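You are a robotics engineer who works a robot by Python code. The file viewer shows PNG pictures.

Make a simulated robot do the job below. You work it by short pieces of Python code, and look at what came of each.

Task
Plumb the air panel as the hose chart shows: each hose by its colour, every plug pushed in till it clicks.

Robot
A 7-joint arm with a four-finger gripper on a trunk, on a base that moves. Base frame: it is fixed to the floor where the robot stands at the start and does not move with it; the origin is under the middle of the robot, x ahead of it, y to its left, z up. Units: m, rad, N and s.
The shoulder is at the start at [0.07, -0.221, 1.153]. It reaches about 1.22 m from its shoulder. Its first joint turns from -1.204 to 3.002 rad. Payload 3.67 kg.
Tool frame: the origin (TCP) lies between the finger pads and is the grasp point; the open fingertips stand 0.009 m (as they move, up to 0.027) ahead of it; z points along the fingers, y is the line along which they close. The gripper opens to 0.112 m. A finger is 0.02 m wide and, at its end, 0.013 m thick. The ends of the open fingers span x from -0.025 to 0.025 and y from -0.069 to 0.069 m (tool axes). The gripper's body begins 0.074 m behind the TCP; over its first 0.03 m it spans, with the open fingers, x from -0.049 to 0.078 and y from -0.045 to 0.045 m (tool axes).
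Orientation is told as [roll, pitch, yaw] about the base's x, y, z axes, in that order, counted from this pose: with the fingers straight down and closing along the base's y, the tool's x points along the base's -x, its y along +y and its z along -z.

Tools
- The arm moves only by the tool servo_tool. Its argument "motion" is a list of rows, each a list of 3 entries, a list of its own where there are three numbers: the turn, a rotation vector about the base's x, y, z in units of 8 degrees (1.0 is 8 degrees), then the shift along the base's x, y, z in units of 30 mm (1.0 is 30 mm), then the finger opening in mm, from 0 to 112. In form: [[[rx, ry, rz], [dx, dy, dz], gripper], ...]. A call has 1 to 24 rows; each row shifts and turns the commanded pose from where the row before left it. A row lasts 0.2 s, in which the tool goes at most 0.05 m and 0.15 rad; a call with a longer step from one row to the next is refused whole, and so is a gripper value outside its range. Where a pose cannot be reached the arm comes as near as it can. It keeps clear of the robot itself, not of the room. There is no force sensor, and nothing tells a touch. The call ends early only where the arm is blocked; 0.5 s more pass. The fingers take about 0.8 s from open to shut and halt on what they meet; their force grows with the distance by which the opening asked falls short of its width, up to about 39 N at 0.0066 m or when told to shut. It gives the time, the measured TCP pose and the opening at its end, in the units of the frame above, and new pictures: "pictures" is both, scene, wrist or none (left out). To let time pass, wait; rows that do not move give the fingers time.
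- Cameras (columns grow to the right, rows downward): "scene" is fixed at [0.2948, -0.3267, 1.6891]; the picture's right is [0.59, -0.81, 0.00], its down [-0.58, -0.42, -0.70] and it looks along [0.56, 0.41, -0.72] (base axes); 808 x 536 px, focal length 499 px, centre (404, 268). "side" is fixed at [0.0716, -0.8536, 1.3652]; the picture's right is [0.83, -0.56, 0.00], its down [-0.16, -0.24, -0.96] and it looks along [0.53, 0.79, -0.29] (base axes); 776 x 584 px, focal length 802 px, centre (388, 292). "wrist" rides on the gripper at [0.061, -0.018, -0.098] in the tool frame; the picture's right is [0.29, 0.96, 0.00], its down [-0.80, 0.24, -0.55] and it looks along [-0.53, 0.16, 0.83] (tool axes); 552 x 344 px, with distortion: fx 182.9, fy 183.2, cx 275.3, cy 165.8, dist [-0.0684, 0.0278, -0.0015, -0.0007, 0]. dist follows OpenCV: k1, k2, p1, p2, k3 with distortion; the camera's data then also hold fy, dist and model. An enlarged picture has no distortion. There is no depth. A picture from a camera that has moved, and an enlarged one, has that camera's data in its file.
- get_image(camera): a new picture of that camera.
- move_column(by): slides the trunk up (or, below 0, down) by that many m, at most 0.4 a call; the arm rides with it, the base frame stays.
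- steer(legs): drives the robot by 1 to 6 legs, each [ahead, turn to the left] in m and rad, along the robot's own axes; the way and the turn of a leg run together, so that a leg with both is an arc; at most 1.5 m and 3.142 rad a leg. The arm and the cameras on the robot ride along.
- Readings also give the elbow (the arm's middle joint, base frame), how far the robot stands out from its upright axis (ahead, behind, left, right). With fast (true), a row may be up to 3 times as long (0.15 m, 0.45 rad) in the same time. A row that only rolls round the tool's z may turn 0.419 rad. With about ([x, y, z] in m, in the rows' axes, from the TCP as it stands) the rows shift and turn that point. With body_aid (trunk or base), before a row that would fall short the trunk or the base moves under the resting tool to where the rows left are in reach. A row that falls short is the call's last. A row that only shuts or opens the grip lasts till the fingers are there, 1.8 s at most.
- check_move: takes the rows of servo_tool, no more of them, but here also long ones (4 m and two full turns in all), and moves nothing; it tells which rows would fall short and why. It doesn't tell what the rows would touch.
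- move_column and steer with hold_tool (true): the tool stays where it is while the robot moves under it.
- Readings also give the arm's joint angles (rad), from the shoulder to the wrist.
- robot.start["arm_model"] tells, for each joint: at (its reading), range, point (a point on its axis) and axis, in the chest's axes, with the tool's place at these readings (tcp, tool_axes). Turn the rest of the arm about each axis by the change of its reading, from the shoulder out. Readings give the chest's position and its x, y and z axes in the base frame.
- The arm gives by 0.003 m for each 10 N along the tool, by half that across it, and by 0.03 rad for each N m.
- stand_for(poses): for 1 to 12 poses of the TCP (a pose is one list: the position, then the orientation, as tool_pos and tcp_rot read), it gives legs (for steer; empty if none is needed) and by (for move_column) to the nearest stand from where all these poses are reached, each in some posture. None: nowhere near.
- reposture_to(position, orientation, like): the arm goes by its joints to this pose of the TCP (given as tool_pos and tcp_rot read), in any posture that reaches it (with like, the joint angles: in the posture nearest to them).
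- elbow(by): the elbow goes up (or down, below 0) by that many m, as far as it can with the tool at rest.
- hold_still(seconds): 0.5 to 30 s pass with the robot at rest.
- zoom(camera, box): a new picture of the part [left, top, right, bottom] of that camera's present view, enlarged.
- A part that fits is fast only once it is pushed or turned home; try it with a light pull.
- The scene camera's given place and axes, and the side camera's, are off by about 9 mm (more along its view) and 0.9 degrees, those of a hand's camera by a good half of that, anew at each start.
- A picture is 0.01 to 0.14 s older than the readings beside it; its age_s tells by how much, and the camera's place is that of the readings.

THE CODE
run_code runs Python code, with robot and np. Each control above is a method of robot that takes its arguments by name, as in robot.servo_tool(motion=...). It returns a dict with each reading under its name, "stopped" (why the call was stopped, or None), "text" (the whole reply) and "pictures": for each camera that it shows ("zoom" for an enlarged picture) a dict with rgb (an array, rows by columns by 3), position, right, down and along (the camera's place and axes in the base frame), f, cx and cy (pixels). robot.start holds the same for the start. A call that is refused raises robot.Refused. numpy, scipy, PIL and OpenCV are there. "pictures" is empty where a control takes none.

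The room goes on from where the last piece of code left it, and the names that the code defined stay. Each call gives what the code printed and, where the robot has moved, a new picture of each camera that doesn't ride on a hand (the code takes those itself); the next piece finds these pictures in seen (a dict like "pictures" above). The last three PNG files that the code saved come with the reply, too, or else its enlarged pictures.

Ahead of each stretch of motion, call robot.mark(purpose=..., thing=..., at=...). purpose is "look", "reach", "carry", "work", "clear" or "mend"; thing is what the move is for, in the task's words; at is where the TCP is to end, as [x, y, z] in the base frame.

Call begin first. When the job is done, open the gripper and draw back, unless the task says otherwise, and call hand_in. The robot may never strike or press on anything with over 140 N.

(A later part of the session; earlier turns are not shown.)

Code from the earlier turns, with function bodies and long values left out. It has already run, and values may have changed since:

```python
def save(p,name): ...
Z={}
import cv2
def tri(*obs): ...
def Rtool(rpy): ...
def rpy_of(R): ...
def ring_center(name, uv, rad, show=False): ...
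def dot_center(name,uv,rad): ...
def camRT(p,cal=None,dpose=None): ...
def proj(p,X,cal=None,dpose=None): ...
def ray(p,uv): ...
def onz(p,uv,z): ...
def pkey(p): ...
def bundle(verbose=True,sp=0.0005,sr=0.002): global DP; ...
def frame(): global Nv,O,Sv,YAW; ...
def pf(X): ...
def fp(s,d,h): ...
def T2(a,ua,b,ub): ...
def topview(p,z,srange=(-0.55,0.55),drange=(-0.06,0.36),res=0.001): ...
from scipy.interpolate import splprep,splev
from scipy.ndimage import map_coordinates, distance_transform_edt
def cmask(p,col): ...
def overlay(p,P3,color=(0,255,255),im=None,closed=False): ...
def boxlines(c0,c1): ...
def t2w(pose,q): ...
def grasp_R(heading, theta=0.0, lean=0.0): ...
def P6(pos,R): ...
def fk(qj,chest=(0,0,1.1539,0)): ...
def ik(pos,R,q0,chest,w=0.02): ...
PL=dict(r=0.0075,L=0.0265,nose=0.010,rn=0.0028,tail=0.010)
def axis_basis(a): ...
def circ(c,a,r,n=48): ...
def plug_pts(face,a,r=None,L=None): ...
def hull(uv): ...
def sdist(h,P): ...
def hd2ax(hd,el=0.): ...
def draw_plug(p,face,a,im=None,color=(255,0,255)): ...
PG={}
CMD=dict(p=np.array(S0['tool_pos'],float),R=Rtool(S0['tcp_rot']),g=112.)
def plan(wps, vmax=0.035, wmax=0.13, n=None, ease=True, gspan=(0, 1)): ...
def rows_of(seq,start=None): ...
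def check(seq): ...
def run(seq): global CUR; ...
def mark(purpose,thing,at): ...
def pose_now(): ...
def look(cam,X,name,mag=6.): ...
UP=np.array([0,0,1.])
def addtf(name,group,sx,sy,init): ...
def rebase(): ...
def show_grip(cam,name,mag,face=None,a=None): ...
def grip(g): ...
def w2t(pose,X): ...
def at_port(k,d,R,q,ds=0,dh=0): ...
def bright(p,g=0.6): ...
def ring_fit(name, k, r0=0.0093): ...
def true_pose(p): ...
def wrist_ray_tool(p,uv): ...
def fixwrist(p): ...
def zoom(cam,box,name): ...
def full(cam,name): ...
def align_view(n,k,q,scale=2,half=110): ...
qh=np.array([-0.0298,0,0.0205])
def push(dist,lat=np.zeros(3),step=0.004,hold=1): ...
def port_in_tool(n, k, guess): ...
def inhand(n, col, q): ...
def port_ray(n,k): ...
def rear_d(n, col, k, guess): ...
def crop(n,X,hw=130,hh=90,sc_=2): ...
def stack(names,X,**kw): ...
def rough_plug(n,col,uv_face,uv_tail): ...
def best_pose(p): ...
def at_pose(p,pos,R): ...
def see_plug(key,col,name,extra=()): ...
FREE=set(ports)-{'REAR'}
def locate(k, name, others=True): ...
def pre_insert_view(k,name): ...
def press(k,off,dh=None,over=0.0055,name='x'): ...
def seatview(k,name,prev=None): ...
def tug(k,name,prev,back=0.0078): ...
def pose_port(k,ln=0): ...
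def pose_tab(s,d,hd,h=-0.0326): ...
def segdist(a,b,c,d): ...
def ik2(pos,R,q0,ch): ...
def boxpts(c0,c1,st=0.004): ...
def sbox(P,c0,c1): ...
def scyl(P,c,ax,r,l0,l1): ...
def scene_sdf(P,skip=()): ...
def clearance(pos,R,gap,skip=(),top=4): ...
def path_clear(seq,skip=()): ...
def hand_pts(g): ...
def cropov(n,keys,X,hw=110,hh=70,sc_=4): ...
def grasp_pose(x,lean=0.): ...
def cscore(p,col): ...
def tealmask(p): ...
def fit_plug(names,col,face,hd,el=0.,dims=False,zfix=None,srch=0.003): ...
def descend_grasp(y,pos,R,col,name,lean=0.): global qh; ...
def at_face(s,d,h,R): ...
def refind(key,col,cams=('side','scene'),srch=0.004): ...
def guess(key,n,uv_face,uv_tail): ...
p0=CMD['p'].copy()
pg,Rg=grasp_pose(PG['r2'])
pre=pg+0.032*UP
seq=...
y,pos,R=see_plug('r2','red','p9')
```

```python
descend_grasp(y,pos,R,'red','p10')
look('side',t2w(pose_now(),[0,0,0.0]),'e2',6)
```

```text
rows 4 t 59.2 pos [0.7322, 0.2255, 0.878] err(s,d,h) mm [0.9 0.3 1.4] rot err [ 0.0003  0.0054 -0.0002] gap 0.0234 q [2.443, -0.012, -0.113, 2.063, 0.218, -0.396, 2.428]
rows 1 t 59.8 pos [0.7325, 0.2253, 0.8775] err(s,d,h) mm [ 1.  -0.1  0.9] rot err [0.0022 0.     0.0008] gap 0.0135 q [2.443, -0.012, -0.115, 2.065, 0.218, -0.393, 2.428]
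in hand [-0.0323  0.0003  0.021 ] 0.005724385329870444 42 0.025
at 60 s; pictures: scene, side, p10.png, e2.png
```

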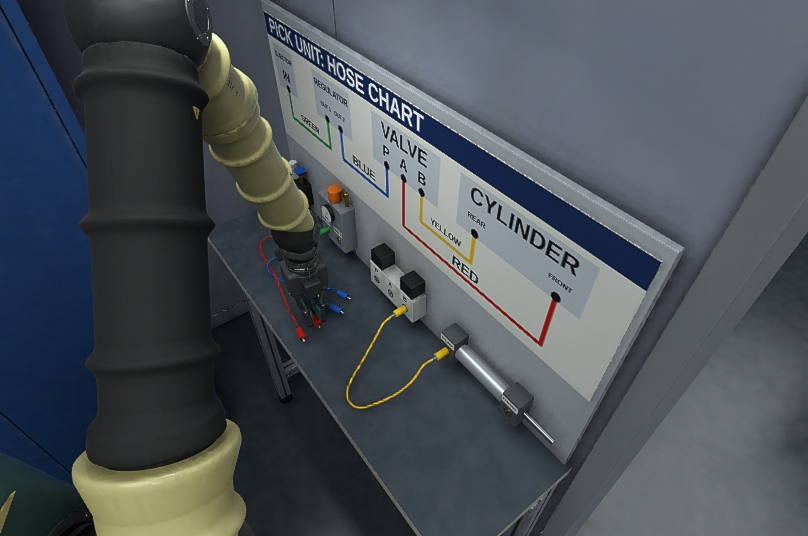

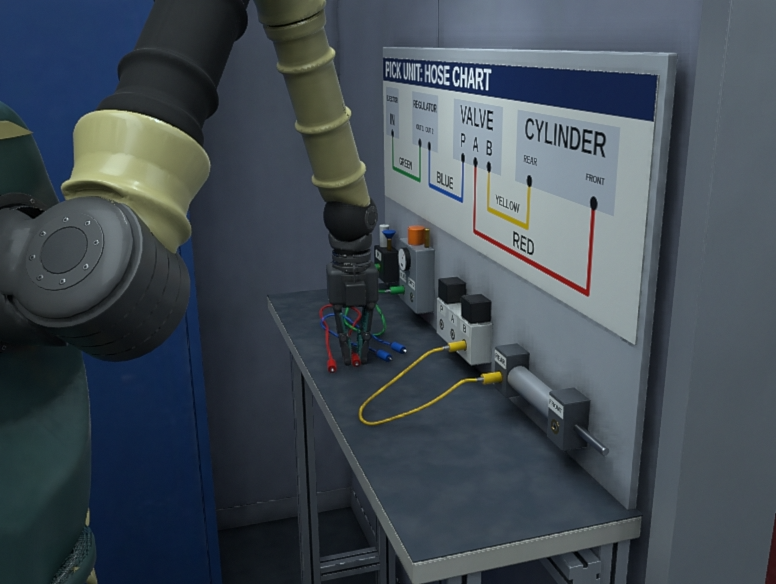

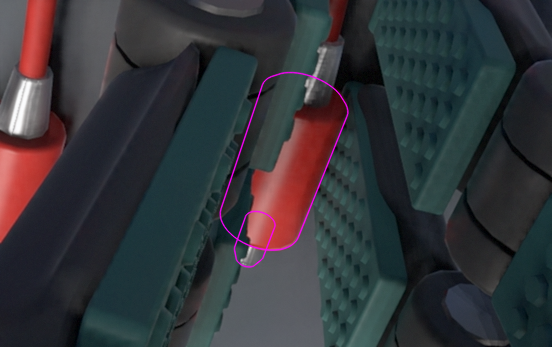

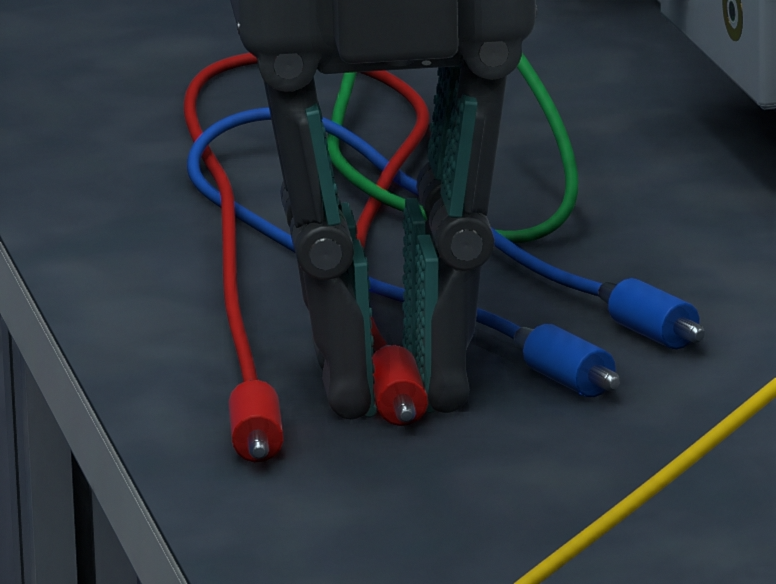

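```python
Ri=grasp_R(YAW); Ra=grasp_R(YAW+np.radians(-88)); Rb=grasp_R(YAW+np.radians(-9))
seq=plan([(at_face(-0.05,0.136,-0.028,Ra),Ra,None),(at_face(-0.004,0.036,0.001,Rb),Rb,None),(at_port('A',0.0145,Ri,qh),Ri,None)],vmax=0.02,wmax=0.125)
check(seq); path_clear(seq); mark('carry','red hose plug to valve A',at_port('A',0,Ri,qh)); run(seq)
pos,R,off=pre_insert_view('A','A1')
look('side',fp(-0.22,0.11,-0.04),'h1',4.5)
```

```text
check: every row is in reach
least clearance [((11.7, 'finger', 'table'), 0), ((20.3, 'knuckle', 'valve'), 15), ((24.3, 'finger', 'plugB'), 14)]
rows 16 t 63.4 pos [0.7983, 0.1129, 0.9286] err(s,d,h) mm [-0.  -0.4 -1.6] rot err [0.0006 0.0019 0.0001] gap 0.0135 q [2.609, 0.45, -0.087, 2.059, -0.648, -0.576, 1.241]
rings [('A', 53), ('OUT2', 120)] cost 1.19 shift [-0.2  0.7 -0.8 -0.3  0.4 -0.1] face offset s,d,h mm [-0.41 13.91 -2.01]
at 63 s; pictures: scene, side, A1s.png, A1al.png, h1.png
```

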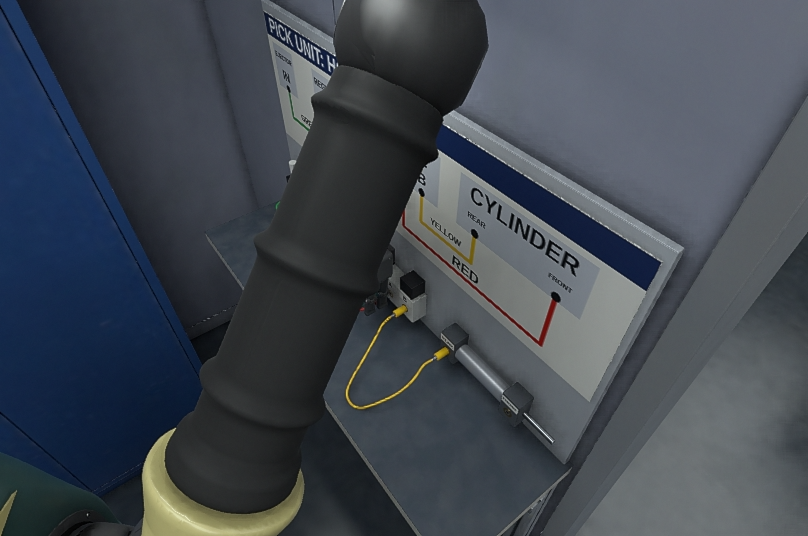

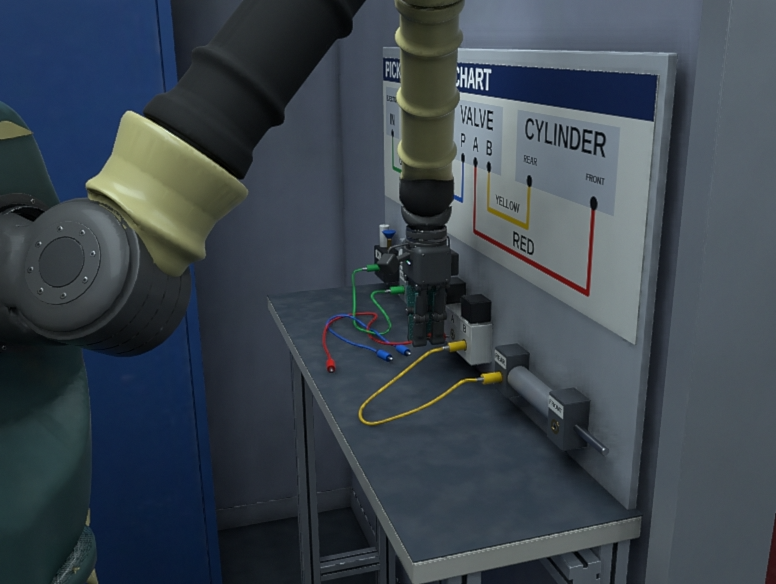

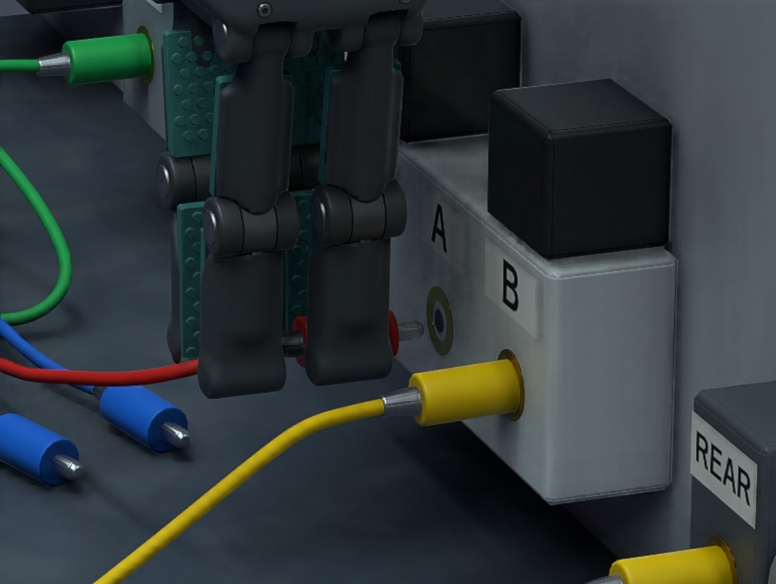

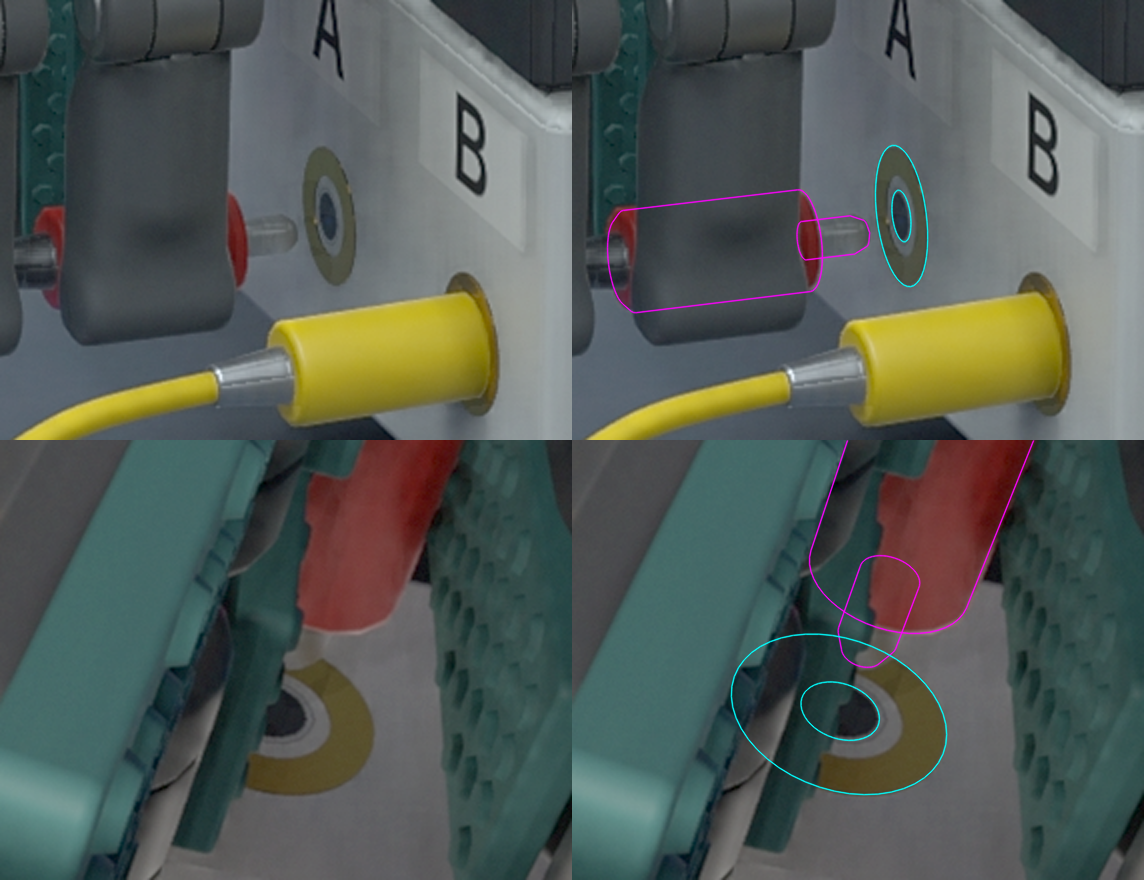

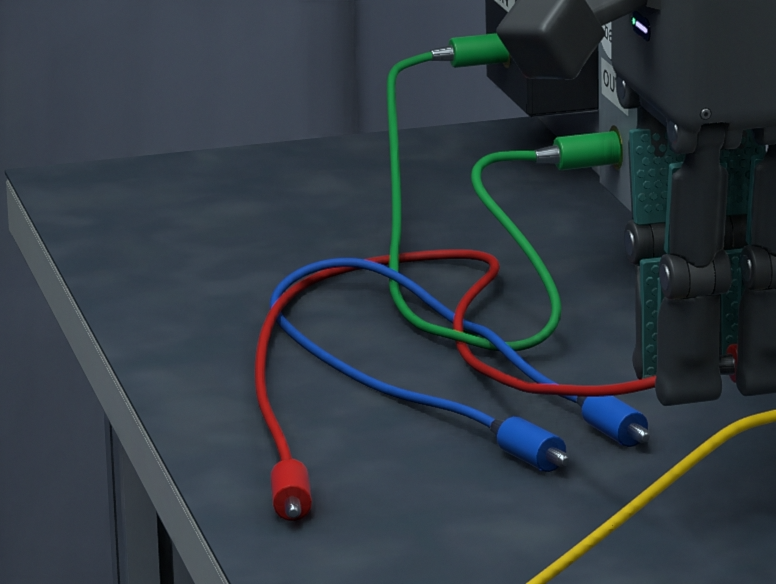

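```python
mark('work','red hose plug into valve A',CMD['p']+off[1]*Nv)
press('A',off,dh=-0.0016,name='A2')
```

```text
rows 7 t 64.8 pos [0.8117, 0.1073, 0.9313] err(s,d,h) mm [ 1.   4.6 -0.5] rot err [0.0034 0.0146 0.0011] gap 0.0135 q [2.606, 0.476, -0.089, 2.028, -0.641, -0.607, 1.208]
at 65 s; pictures: scene, side, A2.png
```

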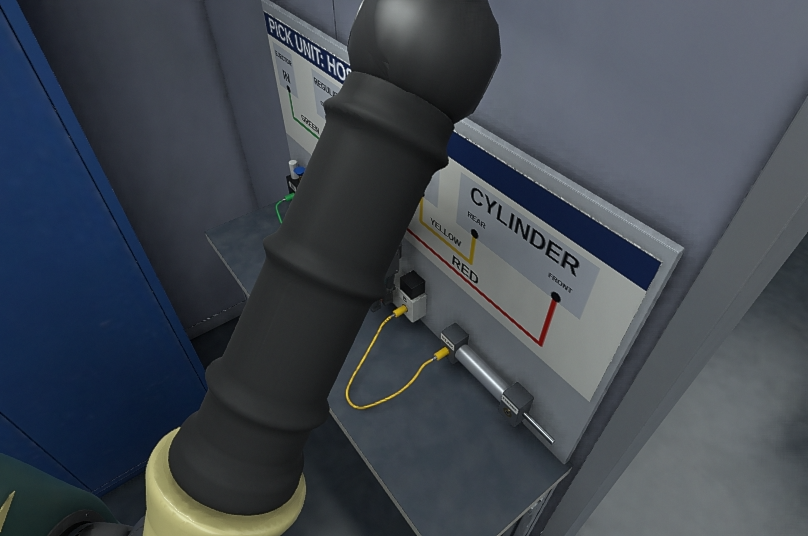

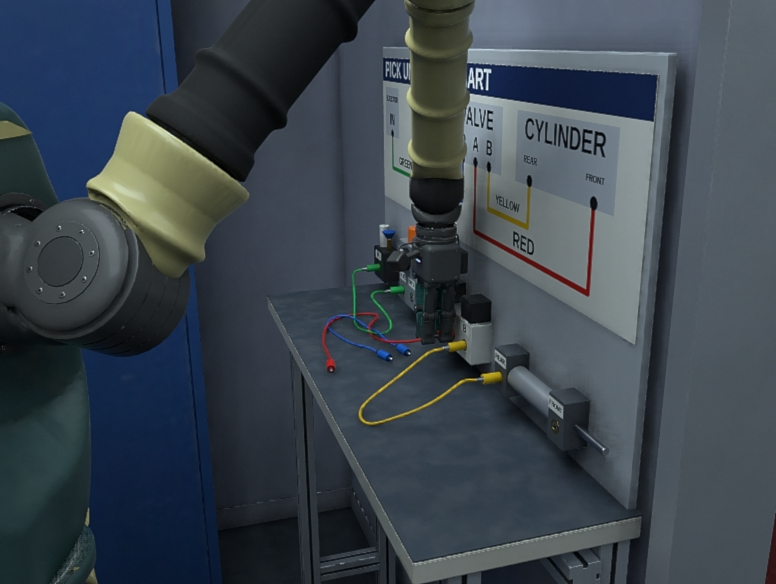

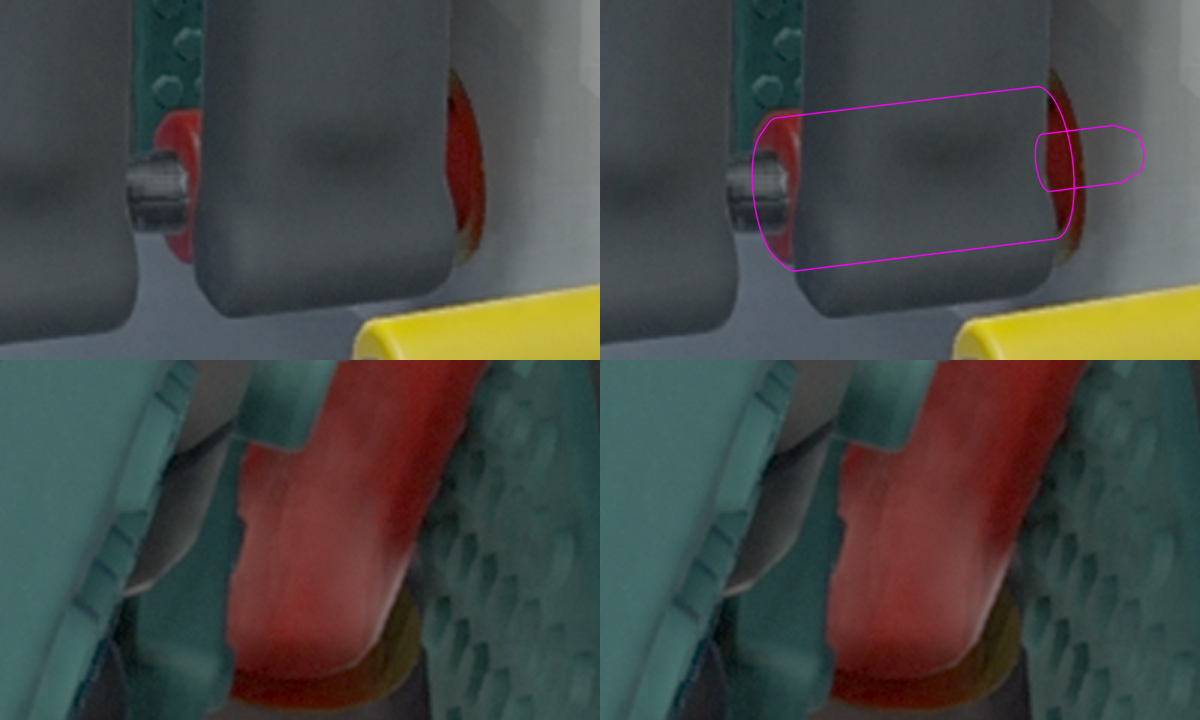

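```python
tug('A','A3','A2')
look('side',fp(-0.22,0.11,-0.04),'h1',5); full('wrist','h2'); save(cv2.resize(bright(Z['h2'],0.75),None,fx=2,fy=2,interpolation=cv2.INTER_CUBIC),'h2.png')
```

```text
rows 3 t 65.7 pos [0.8115, 0.1075, 0.9309] err(s,d,h) mm [ 0.9 -3.  -0.9] rot err [ 0.001  -0.0003 -0.0019] gap 0.0135 q [2.608, 0.459, -0.094, 2.037, -0.642, -0.59, 1.222]
at 66 s; pictures: scene, side, A3.png, h1.png, h2.png
```

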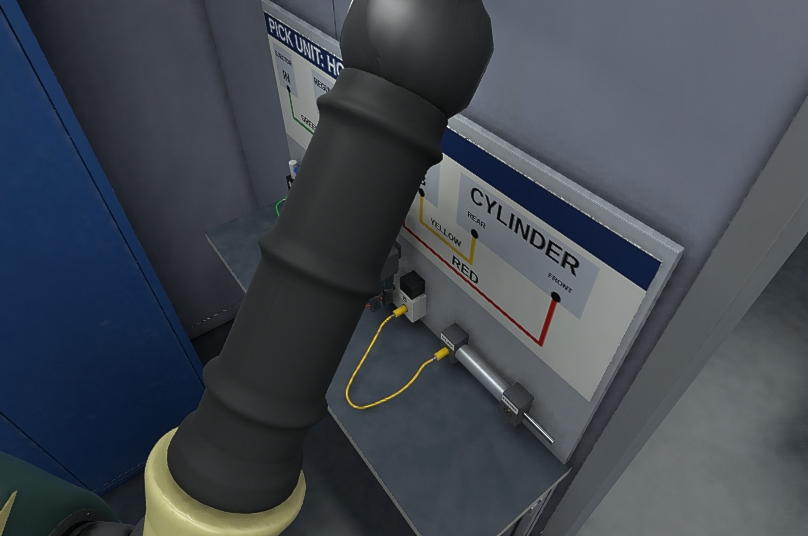

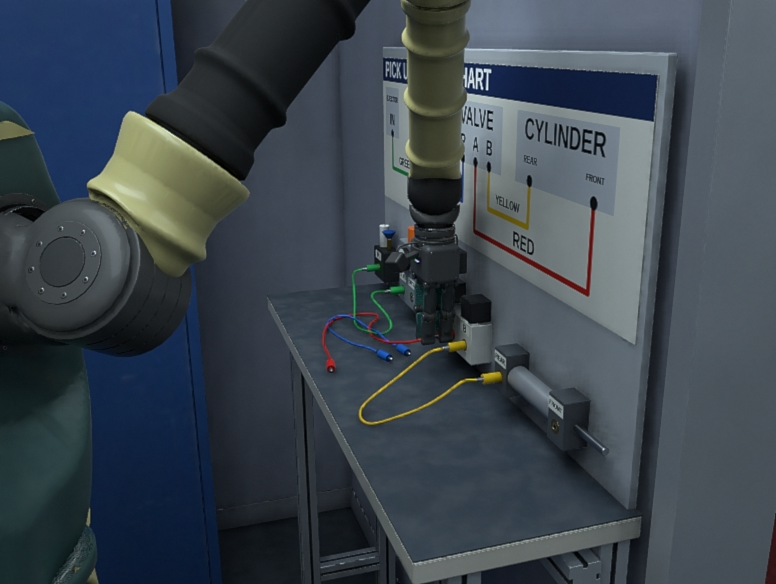

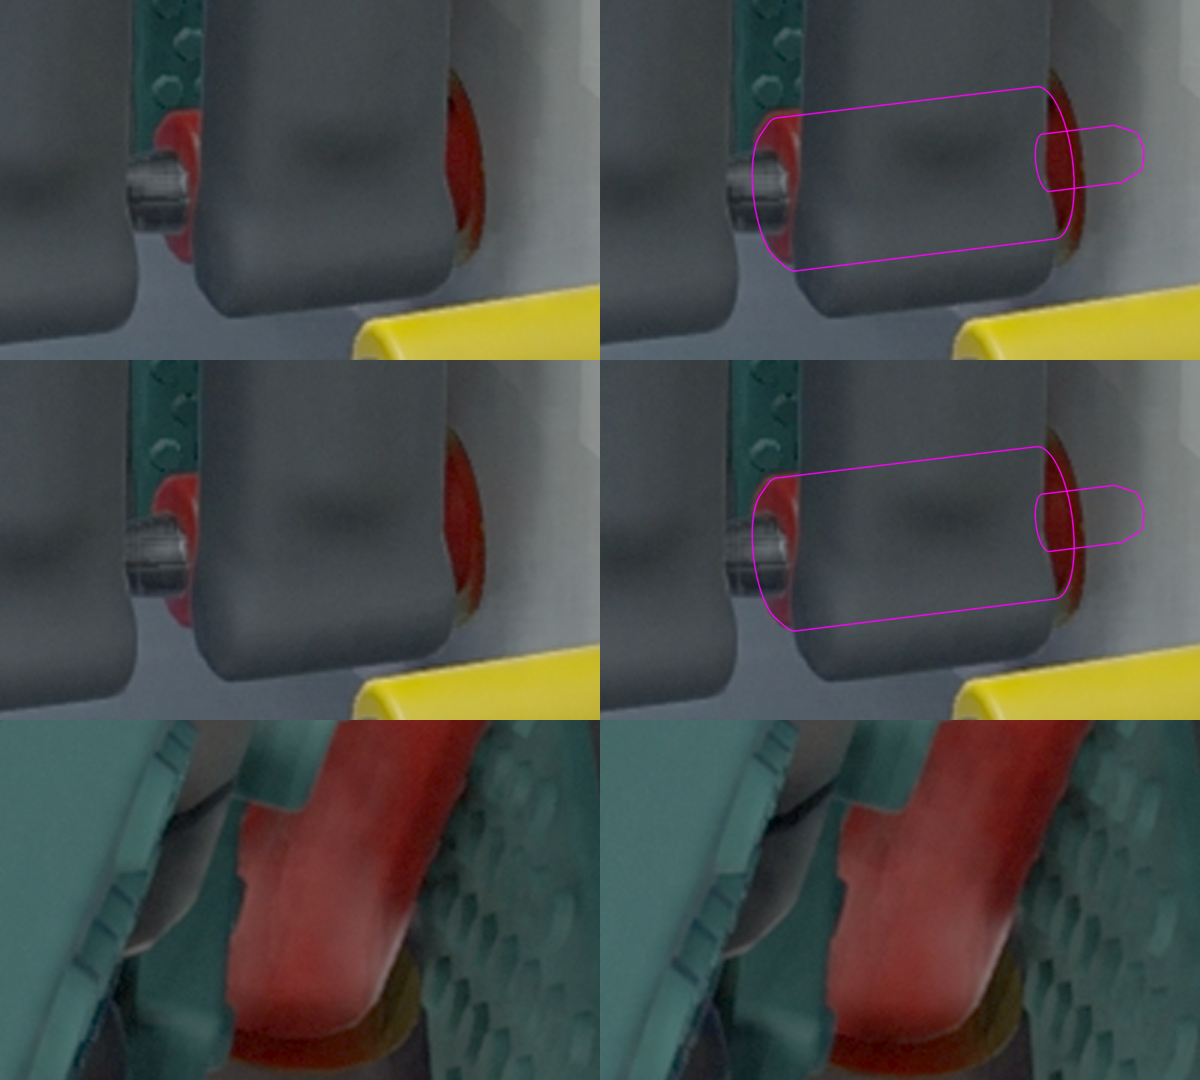

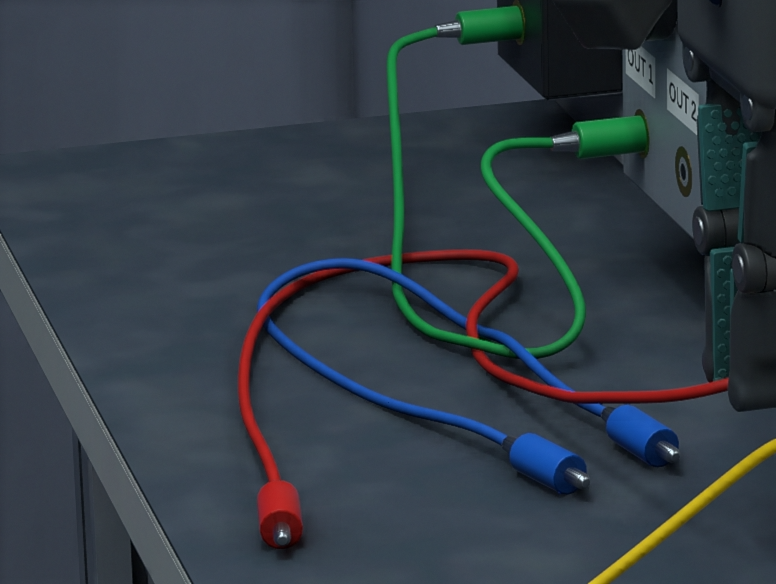

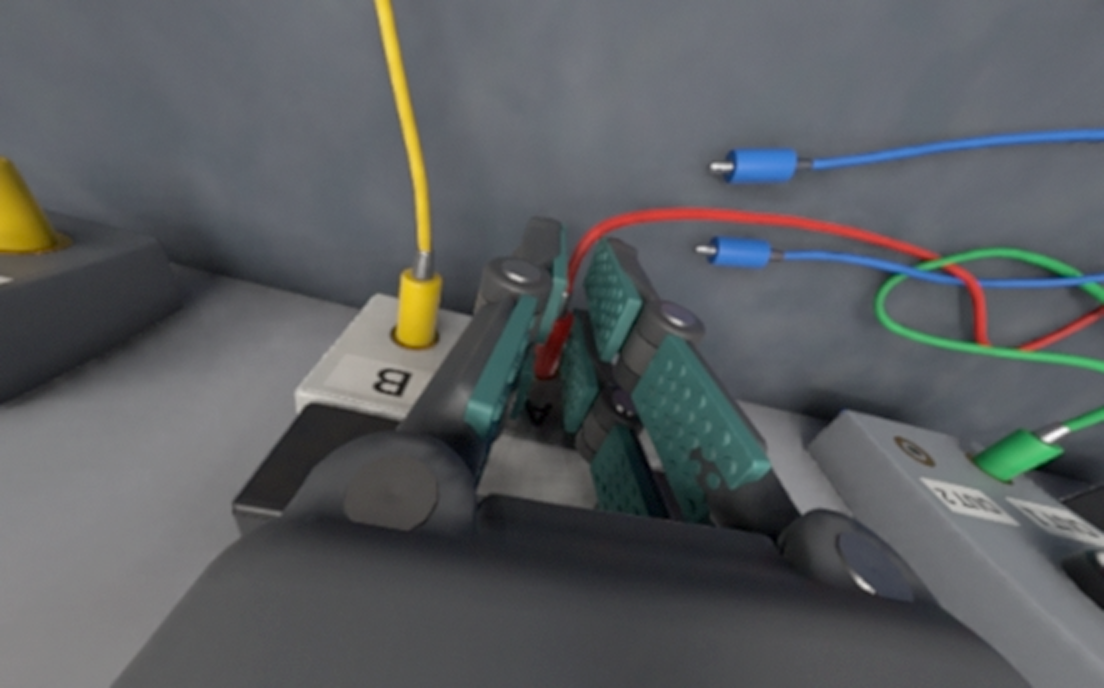

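```python
FREE.discard('A')
for uv in [(400,277),(440,303),(470,326),(330,262),(263,310)]: print(uv,pf(onz(Z['h1'],uv,O[2]-0.0603+0.012)))
p0=CMD['p'].copy(); Rh=grasp_R(YAW+np.radians(-62)); hov=fp(-0.262,0.118,0.05)
mark('clear','red hose plug in valve A',p0+0.03*UP-0.008*Nv); grip(25.)
seq=plan([(p0+0.03*UP-0.008*Nv,None,None),(fp(-0.13,0.09,0.065),grasp_R(YAW+np.radians(-32)),22),(hov,Rh,18)],vmax=0.035)
check(seq); path_clear(seq); mark('reach','blue hose, to draw it out from under the red one',fp(-0.255,0.11,-0.03)); run(seq)
look('side',fp(-0.22,0.11,-0.04),'h1',5); full('wrist','h2'); save(cv2.resize(bright(Z['h2'],0.75),None,fx=2,fy=2,interpolation=cv2.INTER_CUBIC),'h2.png')
look('scene',fp(-0.22,0.11,-0.04),'h3',4)
```

```text
(400, 277) [-0.2592  0.0956 -0.0483]
(440, 303) [-0.2262  0.0889 -0.0483]
(470, 326) [-0.1986  0.0852 -0.0483]
(330, 262) [-0.2848  0.1166 -0.0483]
(263, 310) [-0.2402  0.1532 -0.0483]
rows 1 t 66.5 pos [0.8094, 0.1092, 0.9311] err(s,d,h) mm [-0.1 -0.5 -0.7] rot err [ 0.0015  0.0016 -0.0019] gap 0.0249 q [2.611, 0.457, -0.094, 2.04, -0.641, -0.59, 1.223]
check: every row is in reach
least clearance [((11.8, 'finger', 'plugA'), 0), ((23.3, 'knuckle', 'valve'), 1), ((30.6, 'knuckle', 'valve'), 2)]
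rows 11 t 69.5 pos [0.8063, 0.3852, 0.9575] err(s,d,h) mm [-0.7  0.5 -1.7] rot err [0.0037 0.0017 0.0012] gap 0.0185 q [2.396, -0.003, 0.044, 1.66, -0.035, -0.737, 2.135]
at 70 s; pictures: scene, side, h1.png, h2.png, h3.png
```

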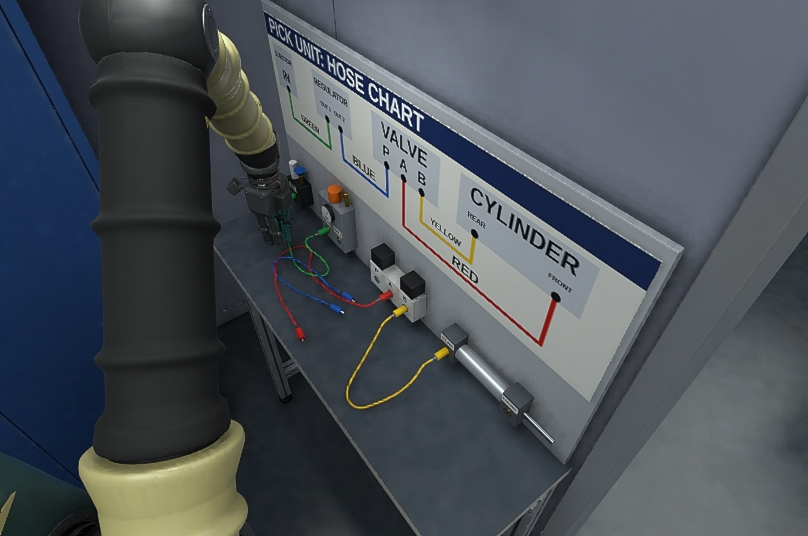

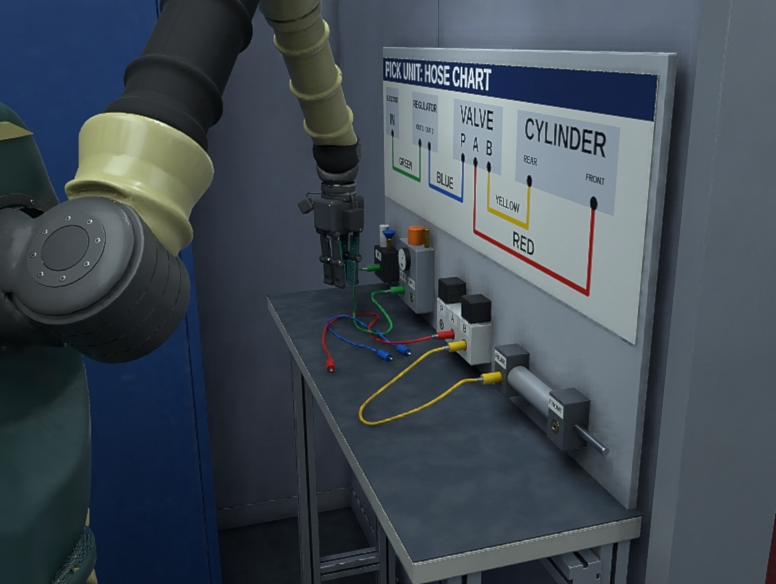

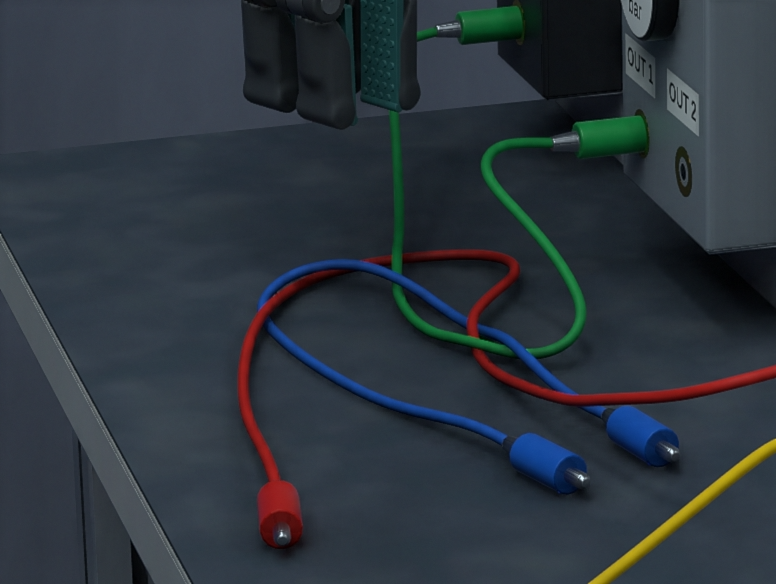

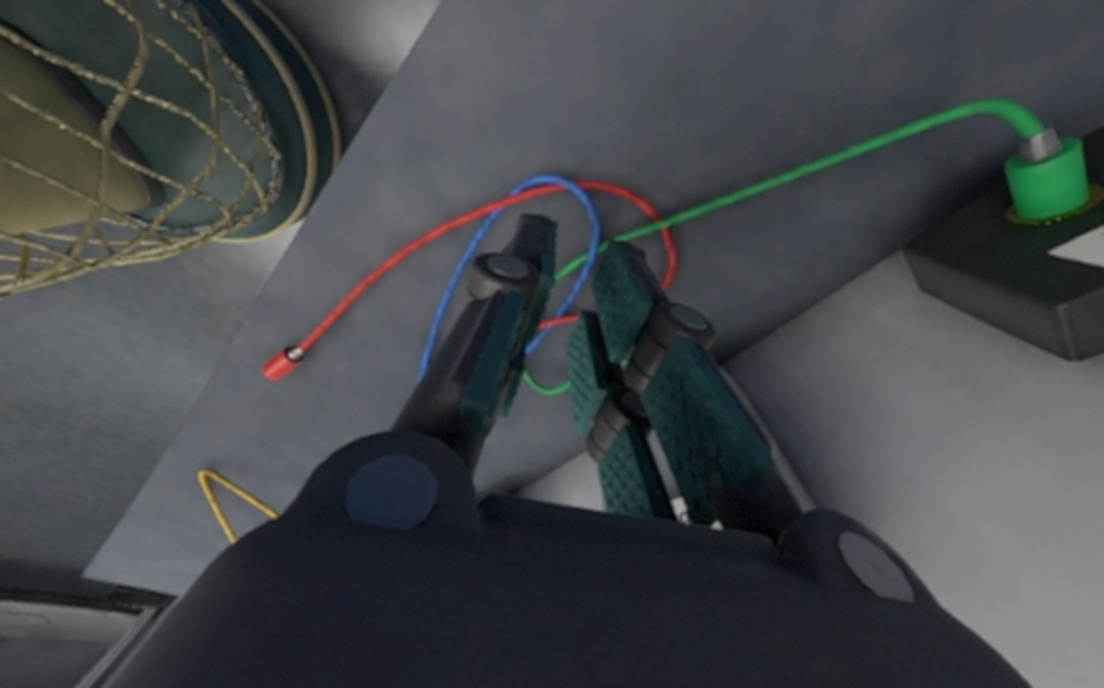

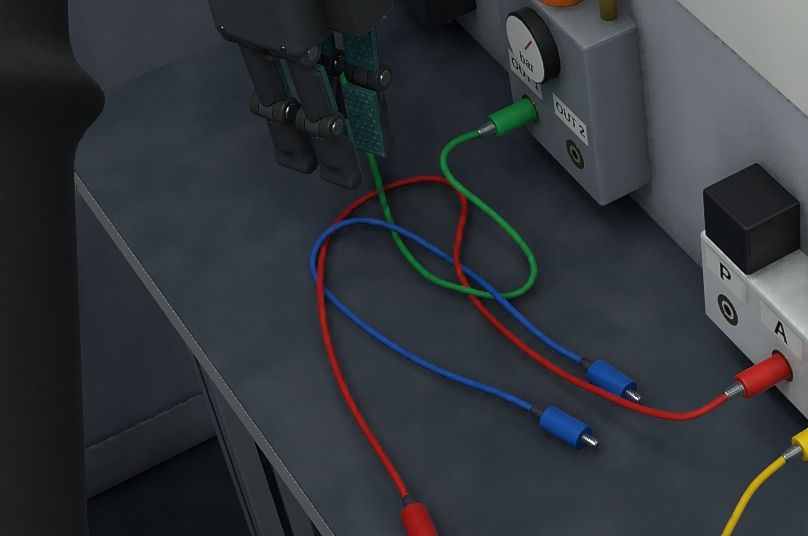

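```python
ZT=O[2]-0.0603
def recon(col,pp,ref,others,n=70,zmax=0.07):
    tck,u=splprep(np.array(pp,float).T,s=0,k=3); uv=np.array(splev(np.linspace(0,1,n),tck)).T
    m=cmask(Z[ref],col); dt=cv2.GaussianBlur((distance_transform_edt(m)-distance_transform_edt(~m)).astype(np.float32),(0,0),1)
    T=np.gradient(uv,axis=0); N=np.stack([T[:,1],-T[:,0]],1); N/=np.linalg.norm(N,axis=1)[:,None]; ks=np.arange(-4,4.1,0.25)
    Q=uv[:,None]+ks[None,:,None]*N[:,None]-.5; V=map_coordinates(dt,[Q[...,1],Q[...,0]],order=1,mode='nearest'); sh=np.where(V.max(1)>0.5,ks[V.argmax(1)],0); uv=uv+cv2.GaussianBlur(sh.reshape(-1,1),(1,5),0)*N
    zs=ZT+np.arange(0.002,zmax,0.0005); C=np.zeros((n,len(zs))); XX=np.array([[onz(Z[ref],q,z) for z in zs] for q in uv])
    for o in others:
        m=cmask(Z[o],col); d=distance_transform_edt(~m)-0.5*distance_transform_edt(m); q=proj(Z[o],XX)-.5
        mmpx=np.linalg.norm(XX.mean((0,1))-Z[o]['position'])/Z[o]['f']*1000
        C+=np.minimum(map_coordinates(d,[q[...,1],q[...,0]],order=1,mode='nearest')*mmpx,3)
    pen=0.06*(np.arange(len(zs))[:,None]-np.arange(len(zs))[None])**2*0.25; A=C[0].copy(); B=[]
    for i in range(1,n): t=A[None]+pen; B.append(t.argmin(1)); A=t.min(1)+C[i]
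    j=[A.argmin()]
    for b in B[::-1]: j.append(b[j[-1]])
    return XX[np.arange(n),j[::-1]]
look('wrist',fp(-0.25,0.11,-0.05),'h4',2.5); pos,R=best_pose(Z['h4']); Z['h4']=at_pose(Z['h4'],pos,R)
H3={'blue':recon('blue',[(582,361),(540,334),(505,301),(470,273),(430,247),(395,228),(360,220),(328,232),(313,262),(328,294),(365,328),(420,362),(480,386),(532,408)],'h3',['h1','h4']),
'red':recon('red',[(727,395),(690,415),(640,408),(580,382),(520,343),(475,297),(457,260),(462,215),(455,187),(425,179),(385,188),(348,210),(327,245),(320,290),(328,345),(352,405),(385,460),(405,497)],'h3',['h1','h4']),
'green':recon('green',[(478,131),(452,143),(444,165),(460,187),(495,215),(525,245),(534,273),(515,294),(480,292),(440,281),(412,260),(392,228),(380,190),(371,155)],'h3',['h1','h4'])}
print(np.round(pf(H3['blue'])[::2]*1000+[0,0,60.3],1))
def plot_top(H,extra=(),sr=(-0.36,-0.02),dr=(0.02,0.22),k=3200):
    im=np.full((int((dr[1]-dr[0])*k),int((sr[1]-sr[0])*k),3),70,np.uint8); segs=[]
    for col,C in H.items():
        P=pf(C); 
        for a,b in zip(P[:-1],P[1:]): segs.append(((a[2]+b[2])/2,col,a,b))
    to=lambda p:(int((p[0]-sr[0])*k),int((p[1]-dr[0])*k))
    for z,col,a,b in sorted(segs,key=lambda s:s[0]): cv2.line(im,to(a),to(b),{'blue':(40,110,255),'red':(230,40,40),'green':(40,200,70)}[col],int(0.004*k),cv2.LINE_AA)
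    for col,C in H.items():
        for p in pf(C)[::3]: cv2.putText(im,'%d'%round(p[2]*1000+60.3),(to(p)[0]+8,to(p)[1]-6),0,0.4,(255,255,255))
    for P in extra: cv2.polylines(im,[np.array([to(p) for p in pf(P)],np.int32)],True,(255,255,0),1)
    for v in np.arange(-0.5,0.5,0.05):
        cv2.putText(im,'|%.2f'%v,(to((v,0))[0],12),0,0.4,(255,255,255)); cv2.putText(im,'_%.2f'%v,(0,to((0,v))[1]),0,0.4,(255,255,255))
    return im
save(plot_top(H3),'top.png')
```

```text
[[-111.2   59.6    5. ]
 [-120.8   64.1    6. ]
 [-128.5   68.7   10. ]
 [-141.5   70.1    8.5]
 [-152.8   72.     9.5]
 [-164.9   73.2   10. ]
 [-179.    73.5    8.5]
 [-192.7   74.1    7.5]
 [-206.8   75.4    6. ]
 [-222.7   76.8    2. ]
 [-234.    80.2    3. ]
 [-245.2   83.8    4. ]
 [-254.9   88.3    6.5]
 [-263.9   93.5    9. ]
 [-272.4   99.8   11. ]
 [-279.5  107.5   12. ]
 [-283.8  116.7   12. ]
 [-284.4  127.    11. ]
 [-281.   137.3    8.5]
 [-271.9  145.7    6.5]
 [-258.6  150.     5.5]
 [-246.4  149.1    3. ]
 [-233.7  147.9    2. ]
 [-221.1  146.     2. ]
 [-208.4  143.8    2.5]
 [-196.5  141.     2.5]
 [-185.4  137.6    2. ]
 [-173.7  134.2    2.5]
 [-163.   130.2    2.5]
 [-152.   126.     3.5]
 [-141.   121.6    5. ]
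 [-130.3  117.     6.5]
 [-119.8  112.4    8. ]
 [-109.8  107.8    8.5]
 [ -99.6  103.7    9. ]]
at 70 s; pictures: h4.png, top.png
```

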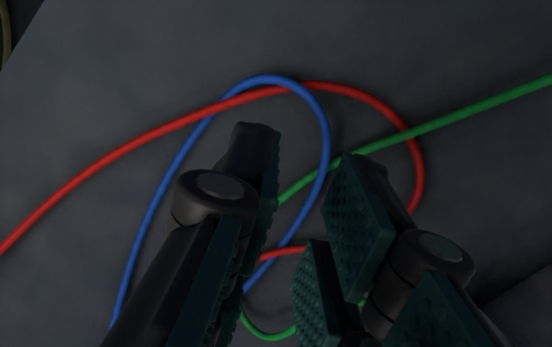

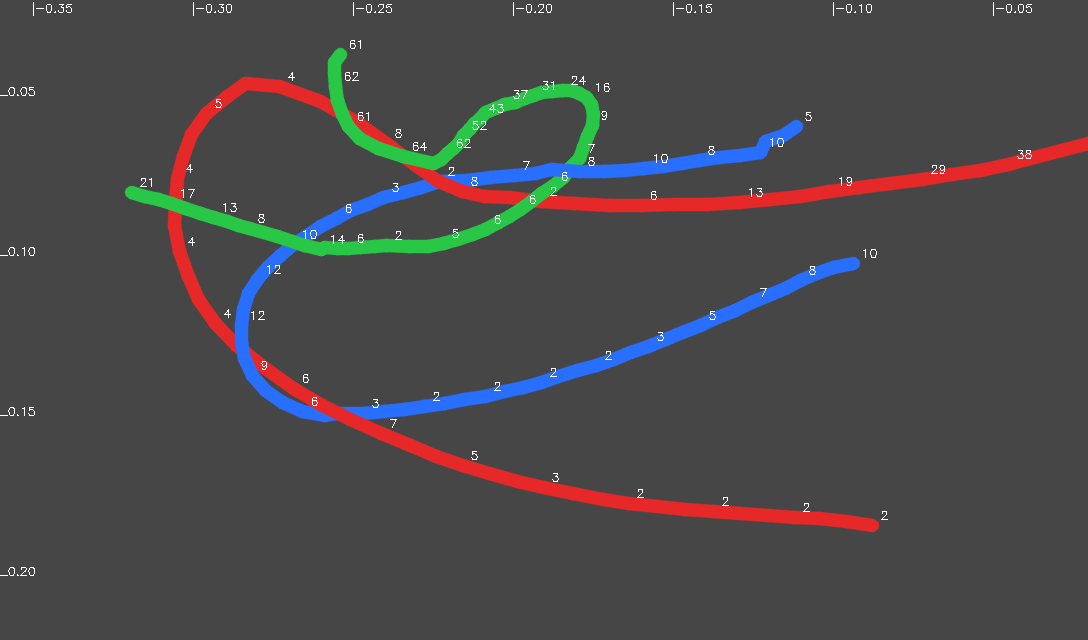

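```python
Pb=fp(-0.2815,0.1115,-0.0603+0.012); QP=np.array([-0.016,0,0.0211])
Rp=grasp_R(YAW+np.radians(-20),np.radians(-9)); pp_=Pb-Rp@QP
def tipsquares(pos,R,g):
    return [pos+np.array([[x0,sy*g/2,0.026],[x1,sy*g/2,0.026],[x1,sy*(g/2+.013),0.026],[x0,sy*(g/2+.013),0.026]])@R.T for sy in (1,-1) for x0,x1 in ((-.025,-.005),(.005,.025))]
def hose_clear(pos,R,g):
    H=hand_pts(g); P=pos+np.r_[H['finger'],H['knuckle']]@R.T; out={}
    for col,C in H3.items():
        Cd=np.concatenate([np.linspace(a,b,5) for a,b in zip(C[:-1],C[1:])]); out[col]=round(float(np.linalg.norm(P[:,None]-Cd[None],axis=2).min()*1000-2),1)
    return out
print(clearance(pp_,Rp,15),hose_clear(pp_,Rp,15),hose_clear(pp_,Rp,4))
pre=pp_-0.025*Rp[:,2]
seq=plan([(pre,Rp,15)],vmax=0.025,wmax=0.12); check(seq); path_clear(seq); print([hose_clear(p,R,g)['green'] for p,R,g in seq])
mark('reach','blue hose, to draw it out from under the red one',pp_); run(seq)
look('wrist',Pb,'h5',4); pos,R=best_pose(Z['h5']); Z['h5']=at_pose(Z['h5'],pos,R); look('side',Pb+0.01*UP,'h6',6)
for n in ['h5','h6']:
    im=bright(Z[n],0.7).copy()
    for col in H3: overlay(Z[n],H3[col],(255,255,255),im)
    overlay(Z[n],circ(Pb,Sv,0.002),(255,0,255),im,True); save(im,n+'.png')
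save(plot_top(H3,tipsquares(pp_,Rp,0.015)),'top.png')
```

```text
[(5.6, 'finger', 'table'), (45.3, 'knuckle', 'table'), (51.7, 'back', 'gauge'), (51.7, 'back', 'plugOUT1')] {'blue': -0.0, 'red': 2.0, 'green': 6.6} {'blue': -1.3, 'red': 3.9, 'green': 7.0}
check: every row is in reach
least clearance [((30.3, 'finger', 'table'), 7), ((32.7, 'finger', 'table'), 6), ((38.4, 'finger', 'table'), 5)]
[29.6, 28.7, 30.4, 34.7, 31.5, 23.5, 18.2, 16.1]
rows 8 t 71.7 pos [0.8111, 0.4064, 0.9083] err(s,d,h) mm [ 0.   0.5 -0.7] rot err [-0.0026  0.0031  0.0038] gap 0.0156 q [2.258, 0.229, 0.258, 1.58, -0.276, -0.768, 1.543]
at 72 s; pictures: scene, side, h5.png, h6.png, top.png
```

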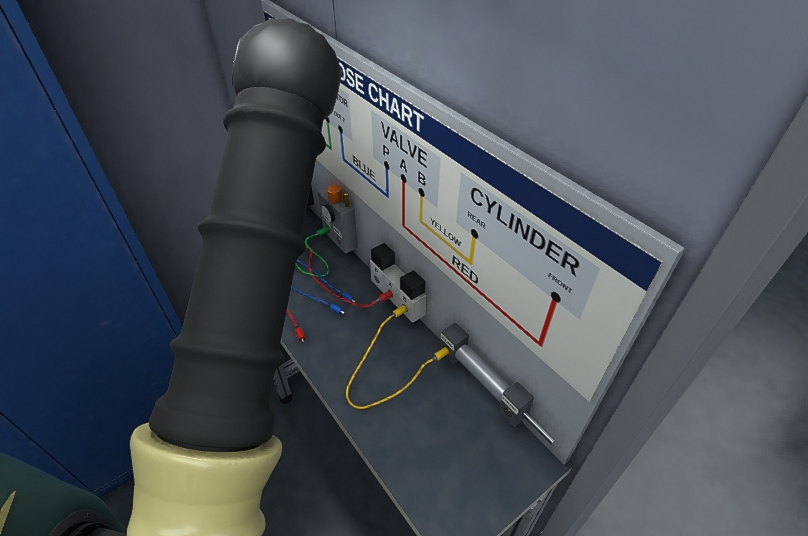

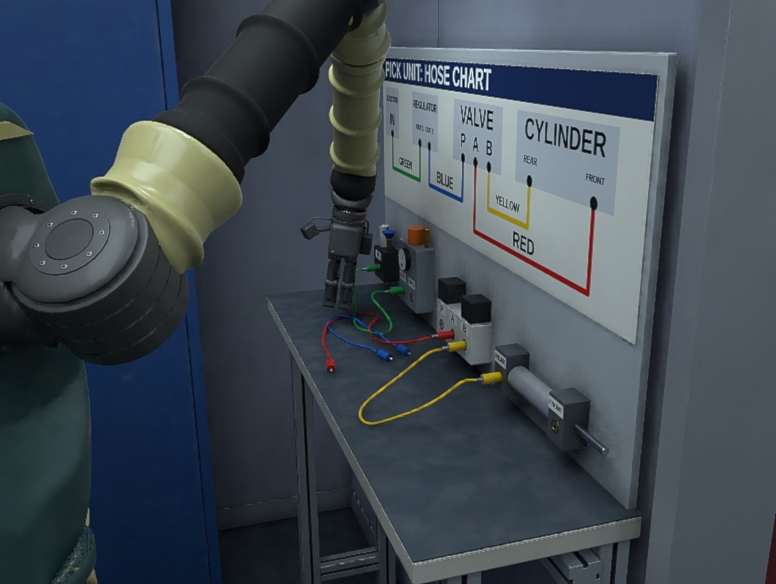

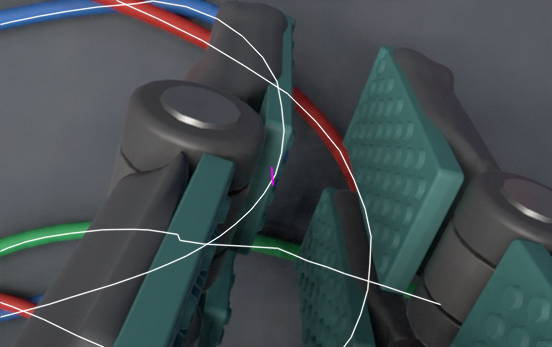

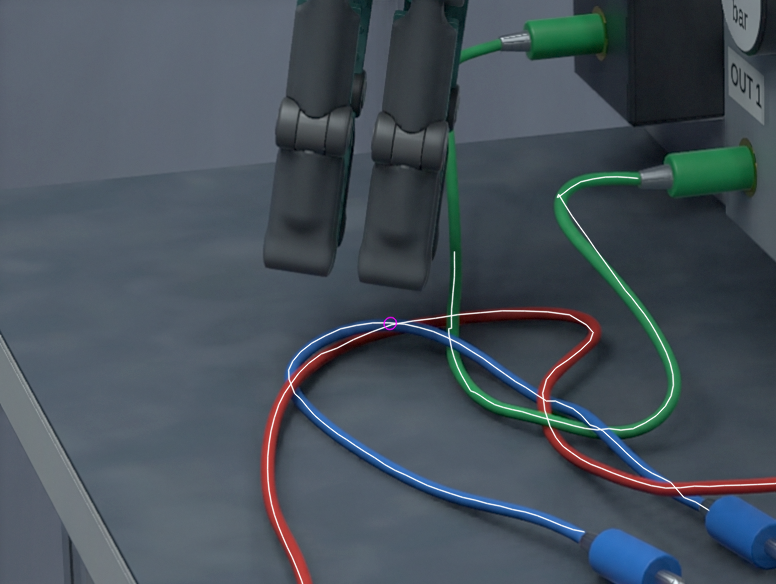

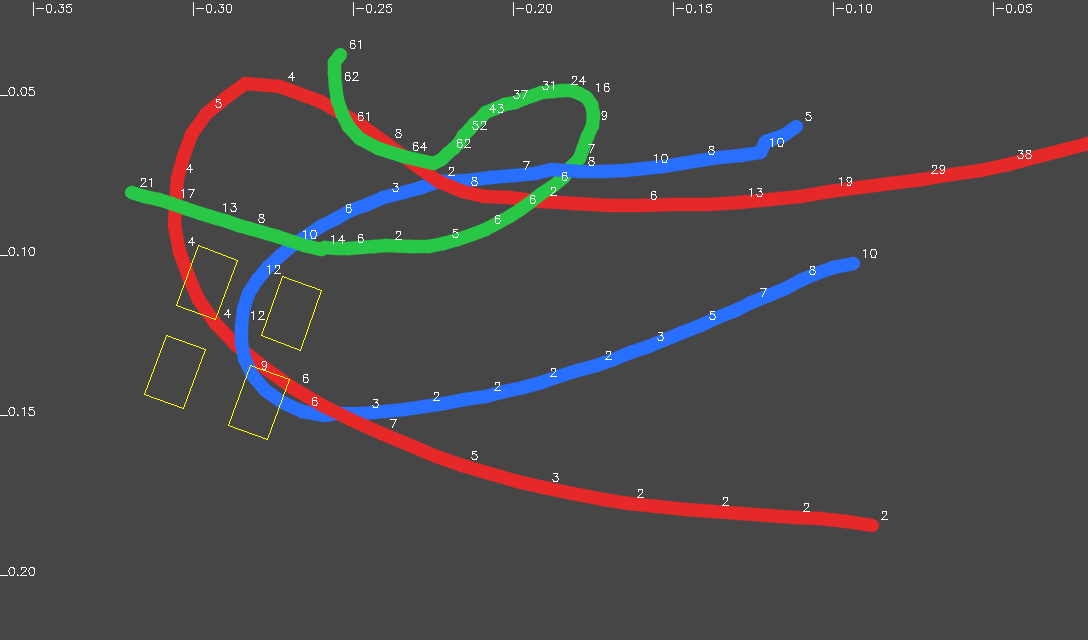

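```python
QP=np.array([-0.017,0,0.0211]); Rp=grasp_R(YAW+np.radians(-18),np.radians(-11.5)); pp_=Pb-Rp@QP
print(clearance(pp_,Rp,15,top=1),hose_clear(pp_,Rp,15),hose_clear(pp_,Rp,4))
CMD['p']=pos.copy(); CMD['R']=R.copy()
run(plan([(pp_-0.013*Rp[:,2],Rp,None),(pp_,Rp,None)],vmax=0.012))
look('side',Pb+0.01*UP,'h6',6); look('wrist',Pb,'h5',4)
save(crop('h6',Pb,150,100,3),'h6.png'); save(cv2.resize(bright(Z['h5']),None,fx=1.6,fy=1.6,interpolation=cv2.INTER_CUBIC),'h5.png')
pos,R=best_pose(Z['h5']); print('blue point in tool frame',(Pb-pos)@R)
```

```text
[(5.5, 'finger', 'table')] {'blue': 1.0, 'red': 2.3, 'green': 8.1} {'blue': -1.1, 'red': 4.3, 'green': 8.4}
rows 4 t 73.0 pos [0.8076, 0.4084, 0.8843] err(s,d,h) mm [ 0.1  0.7 -0.7] rot err [ 0.0023 -0.0001 -0.0011] gap 0.0156 q [2.217, 0.253, 0.281, 1.573, -0.271, -0.747, 1.496]
blue point in tool frame [-0.0173  0.0001  0.0203]
at 73 s; pictures: scene, side, h6.png, h5.png
```

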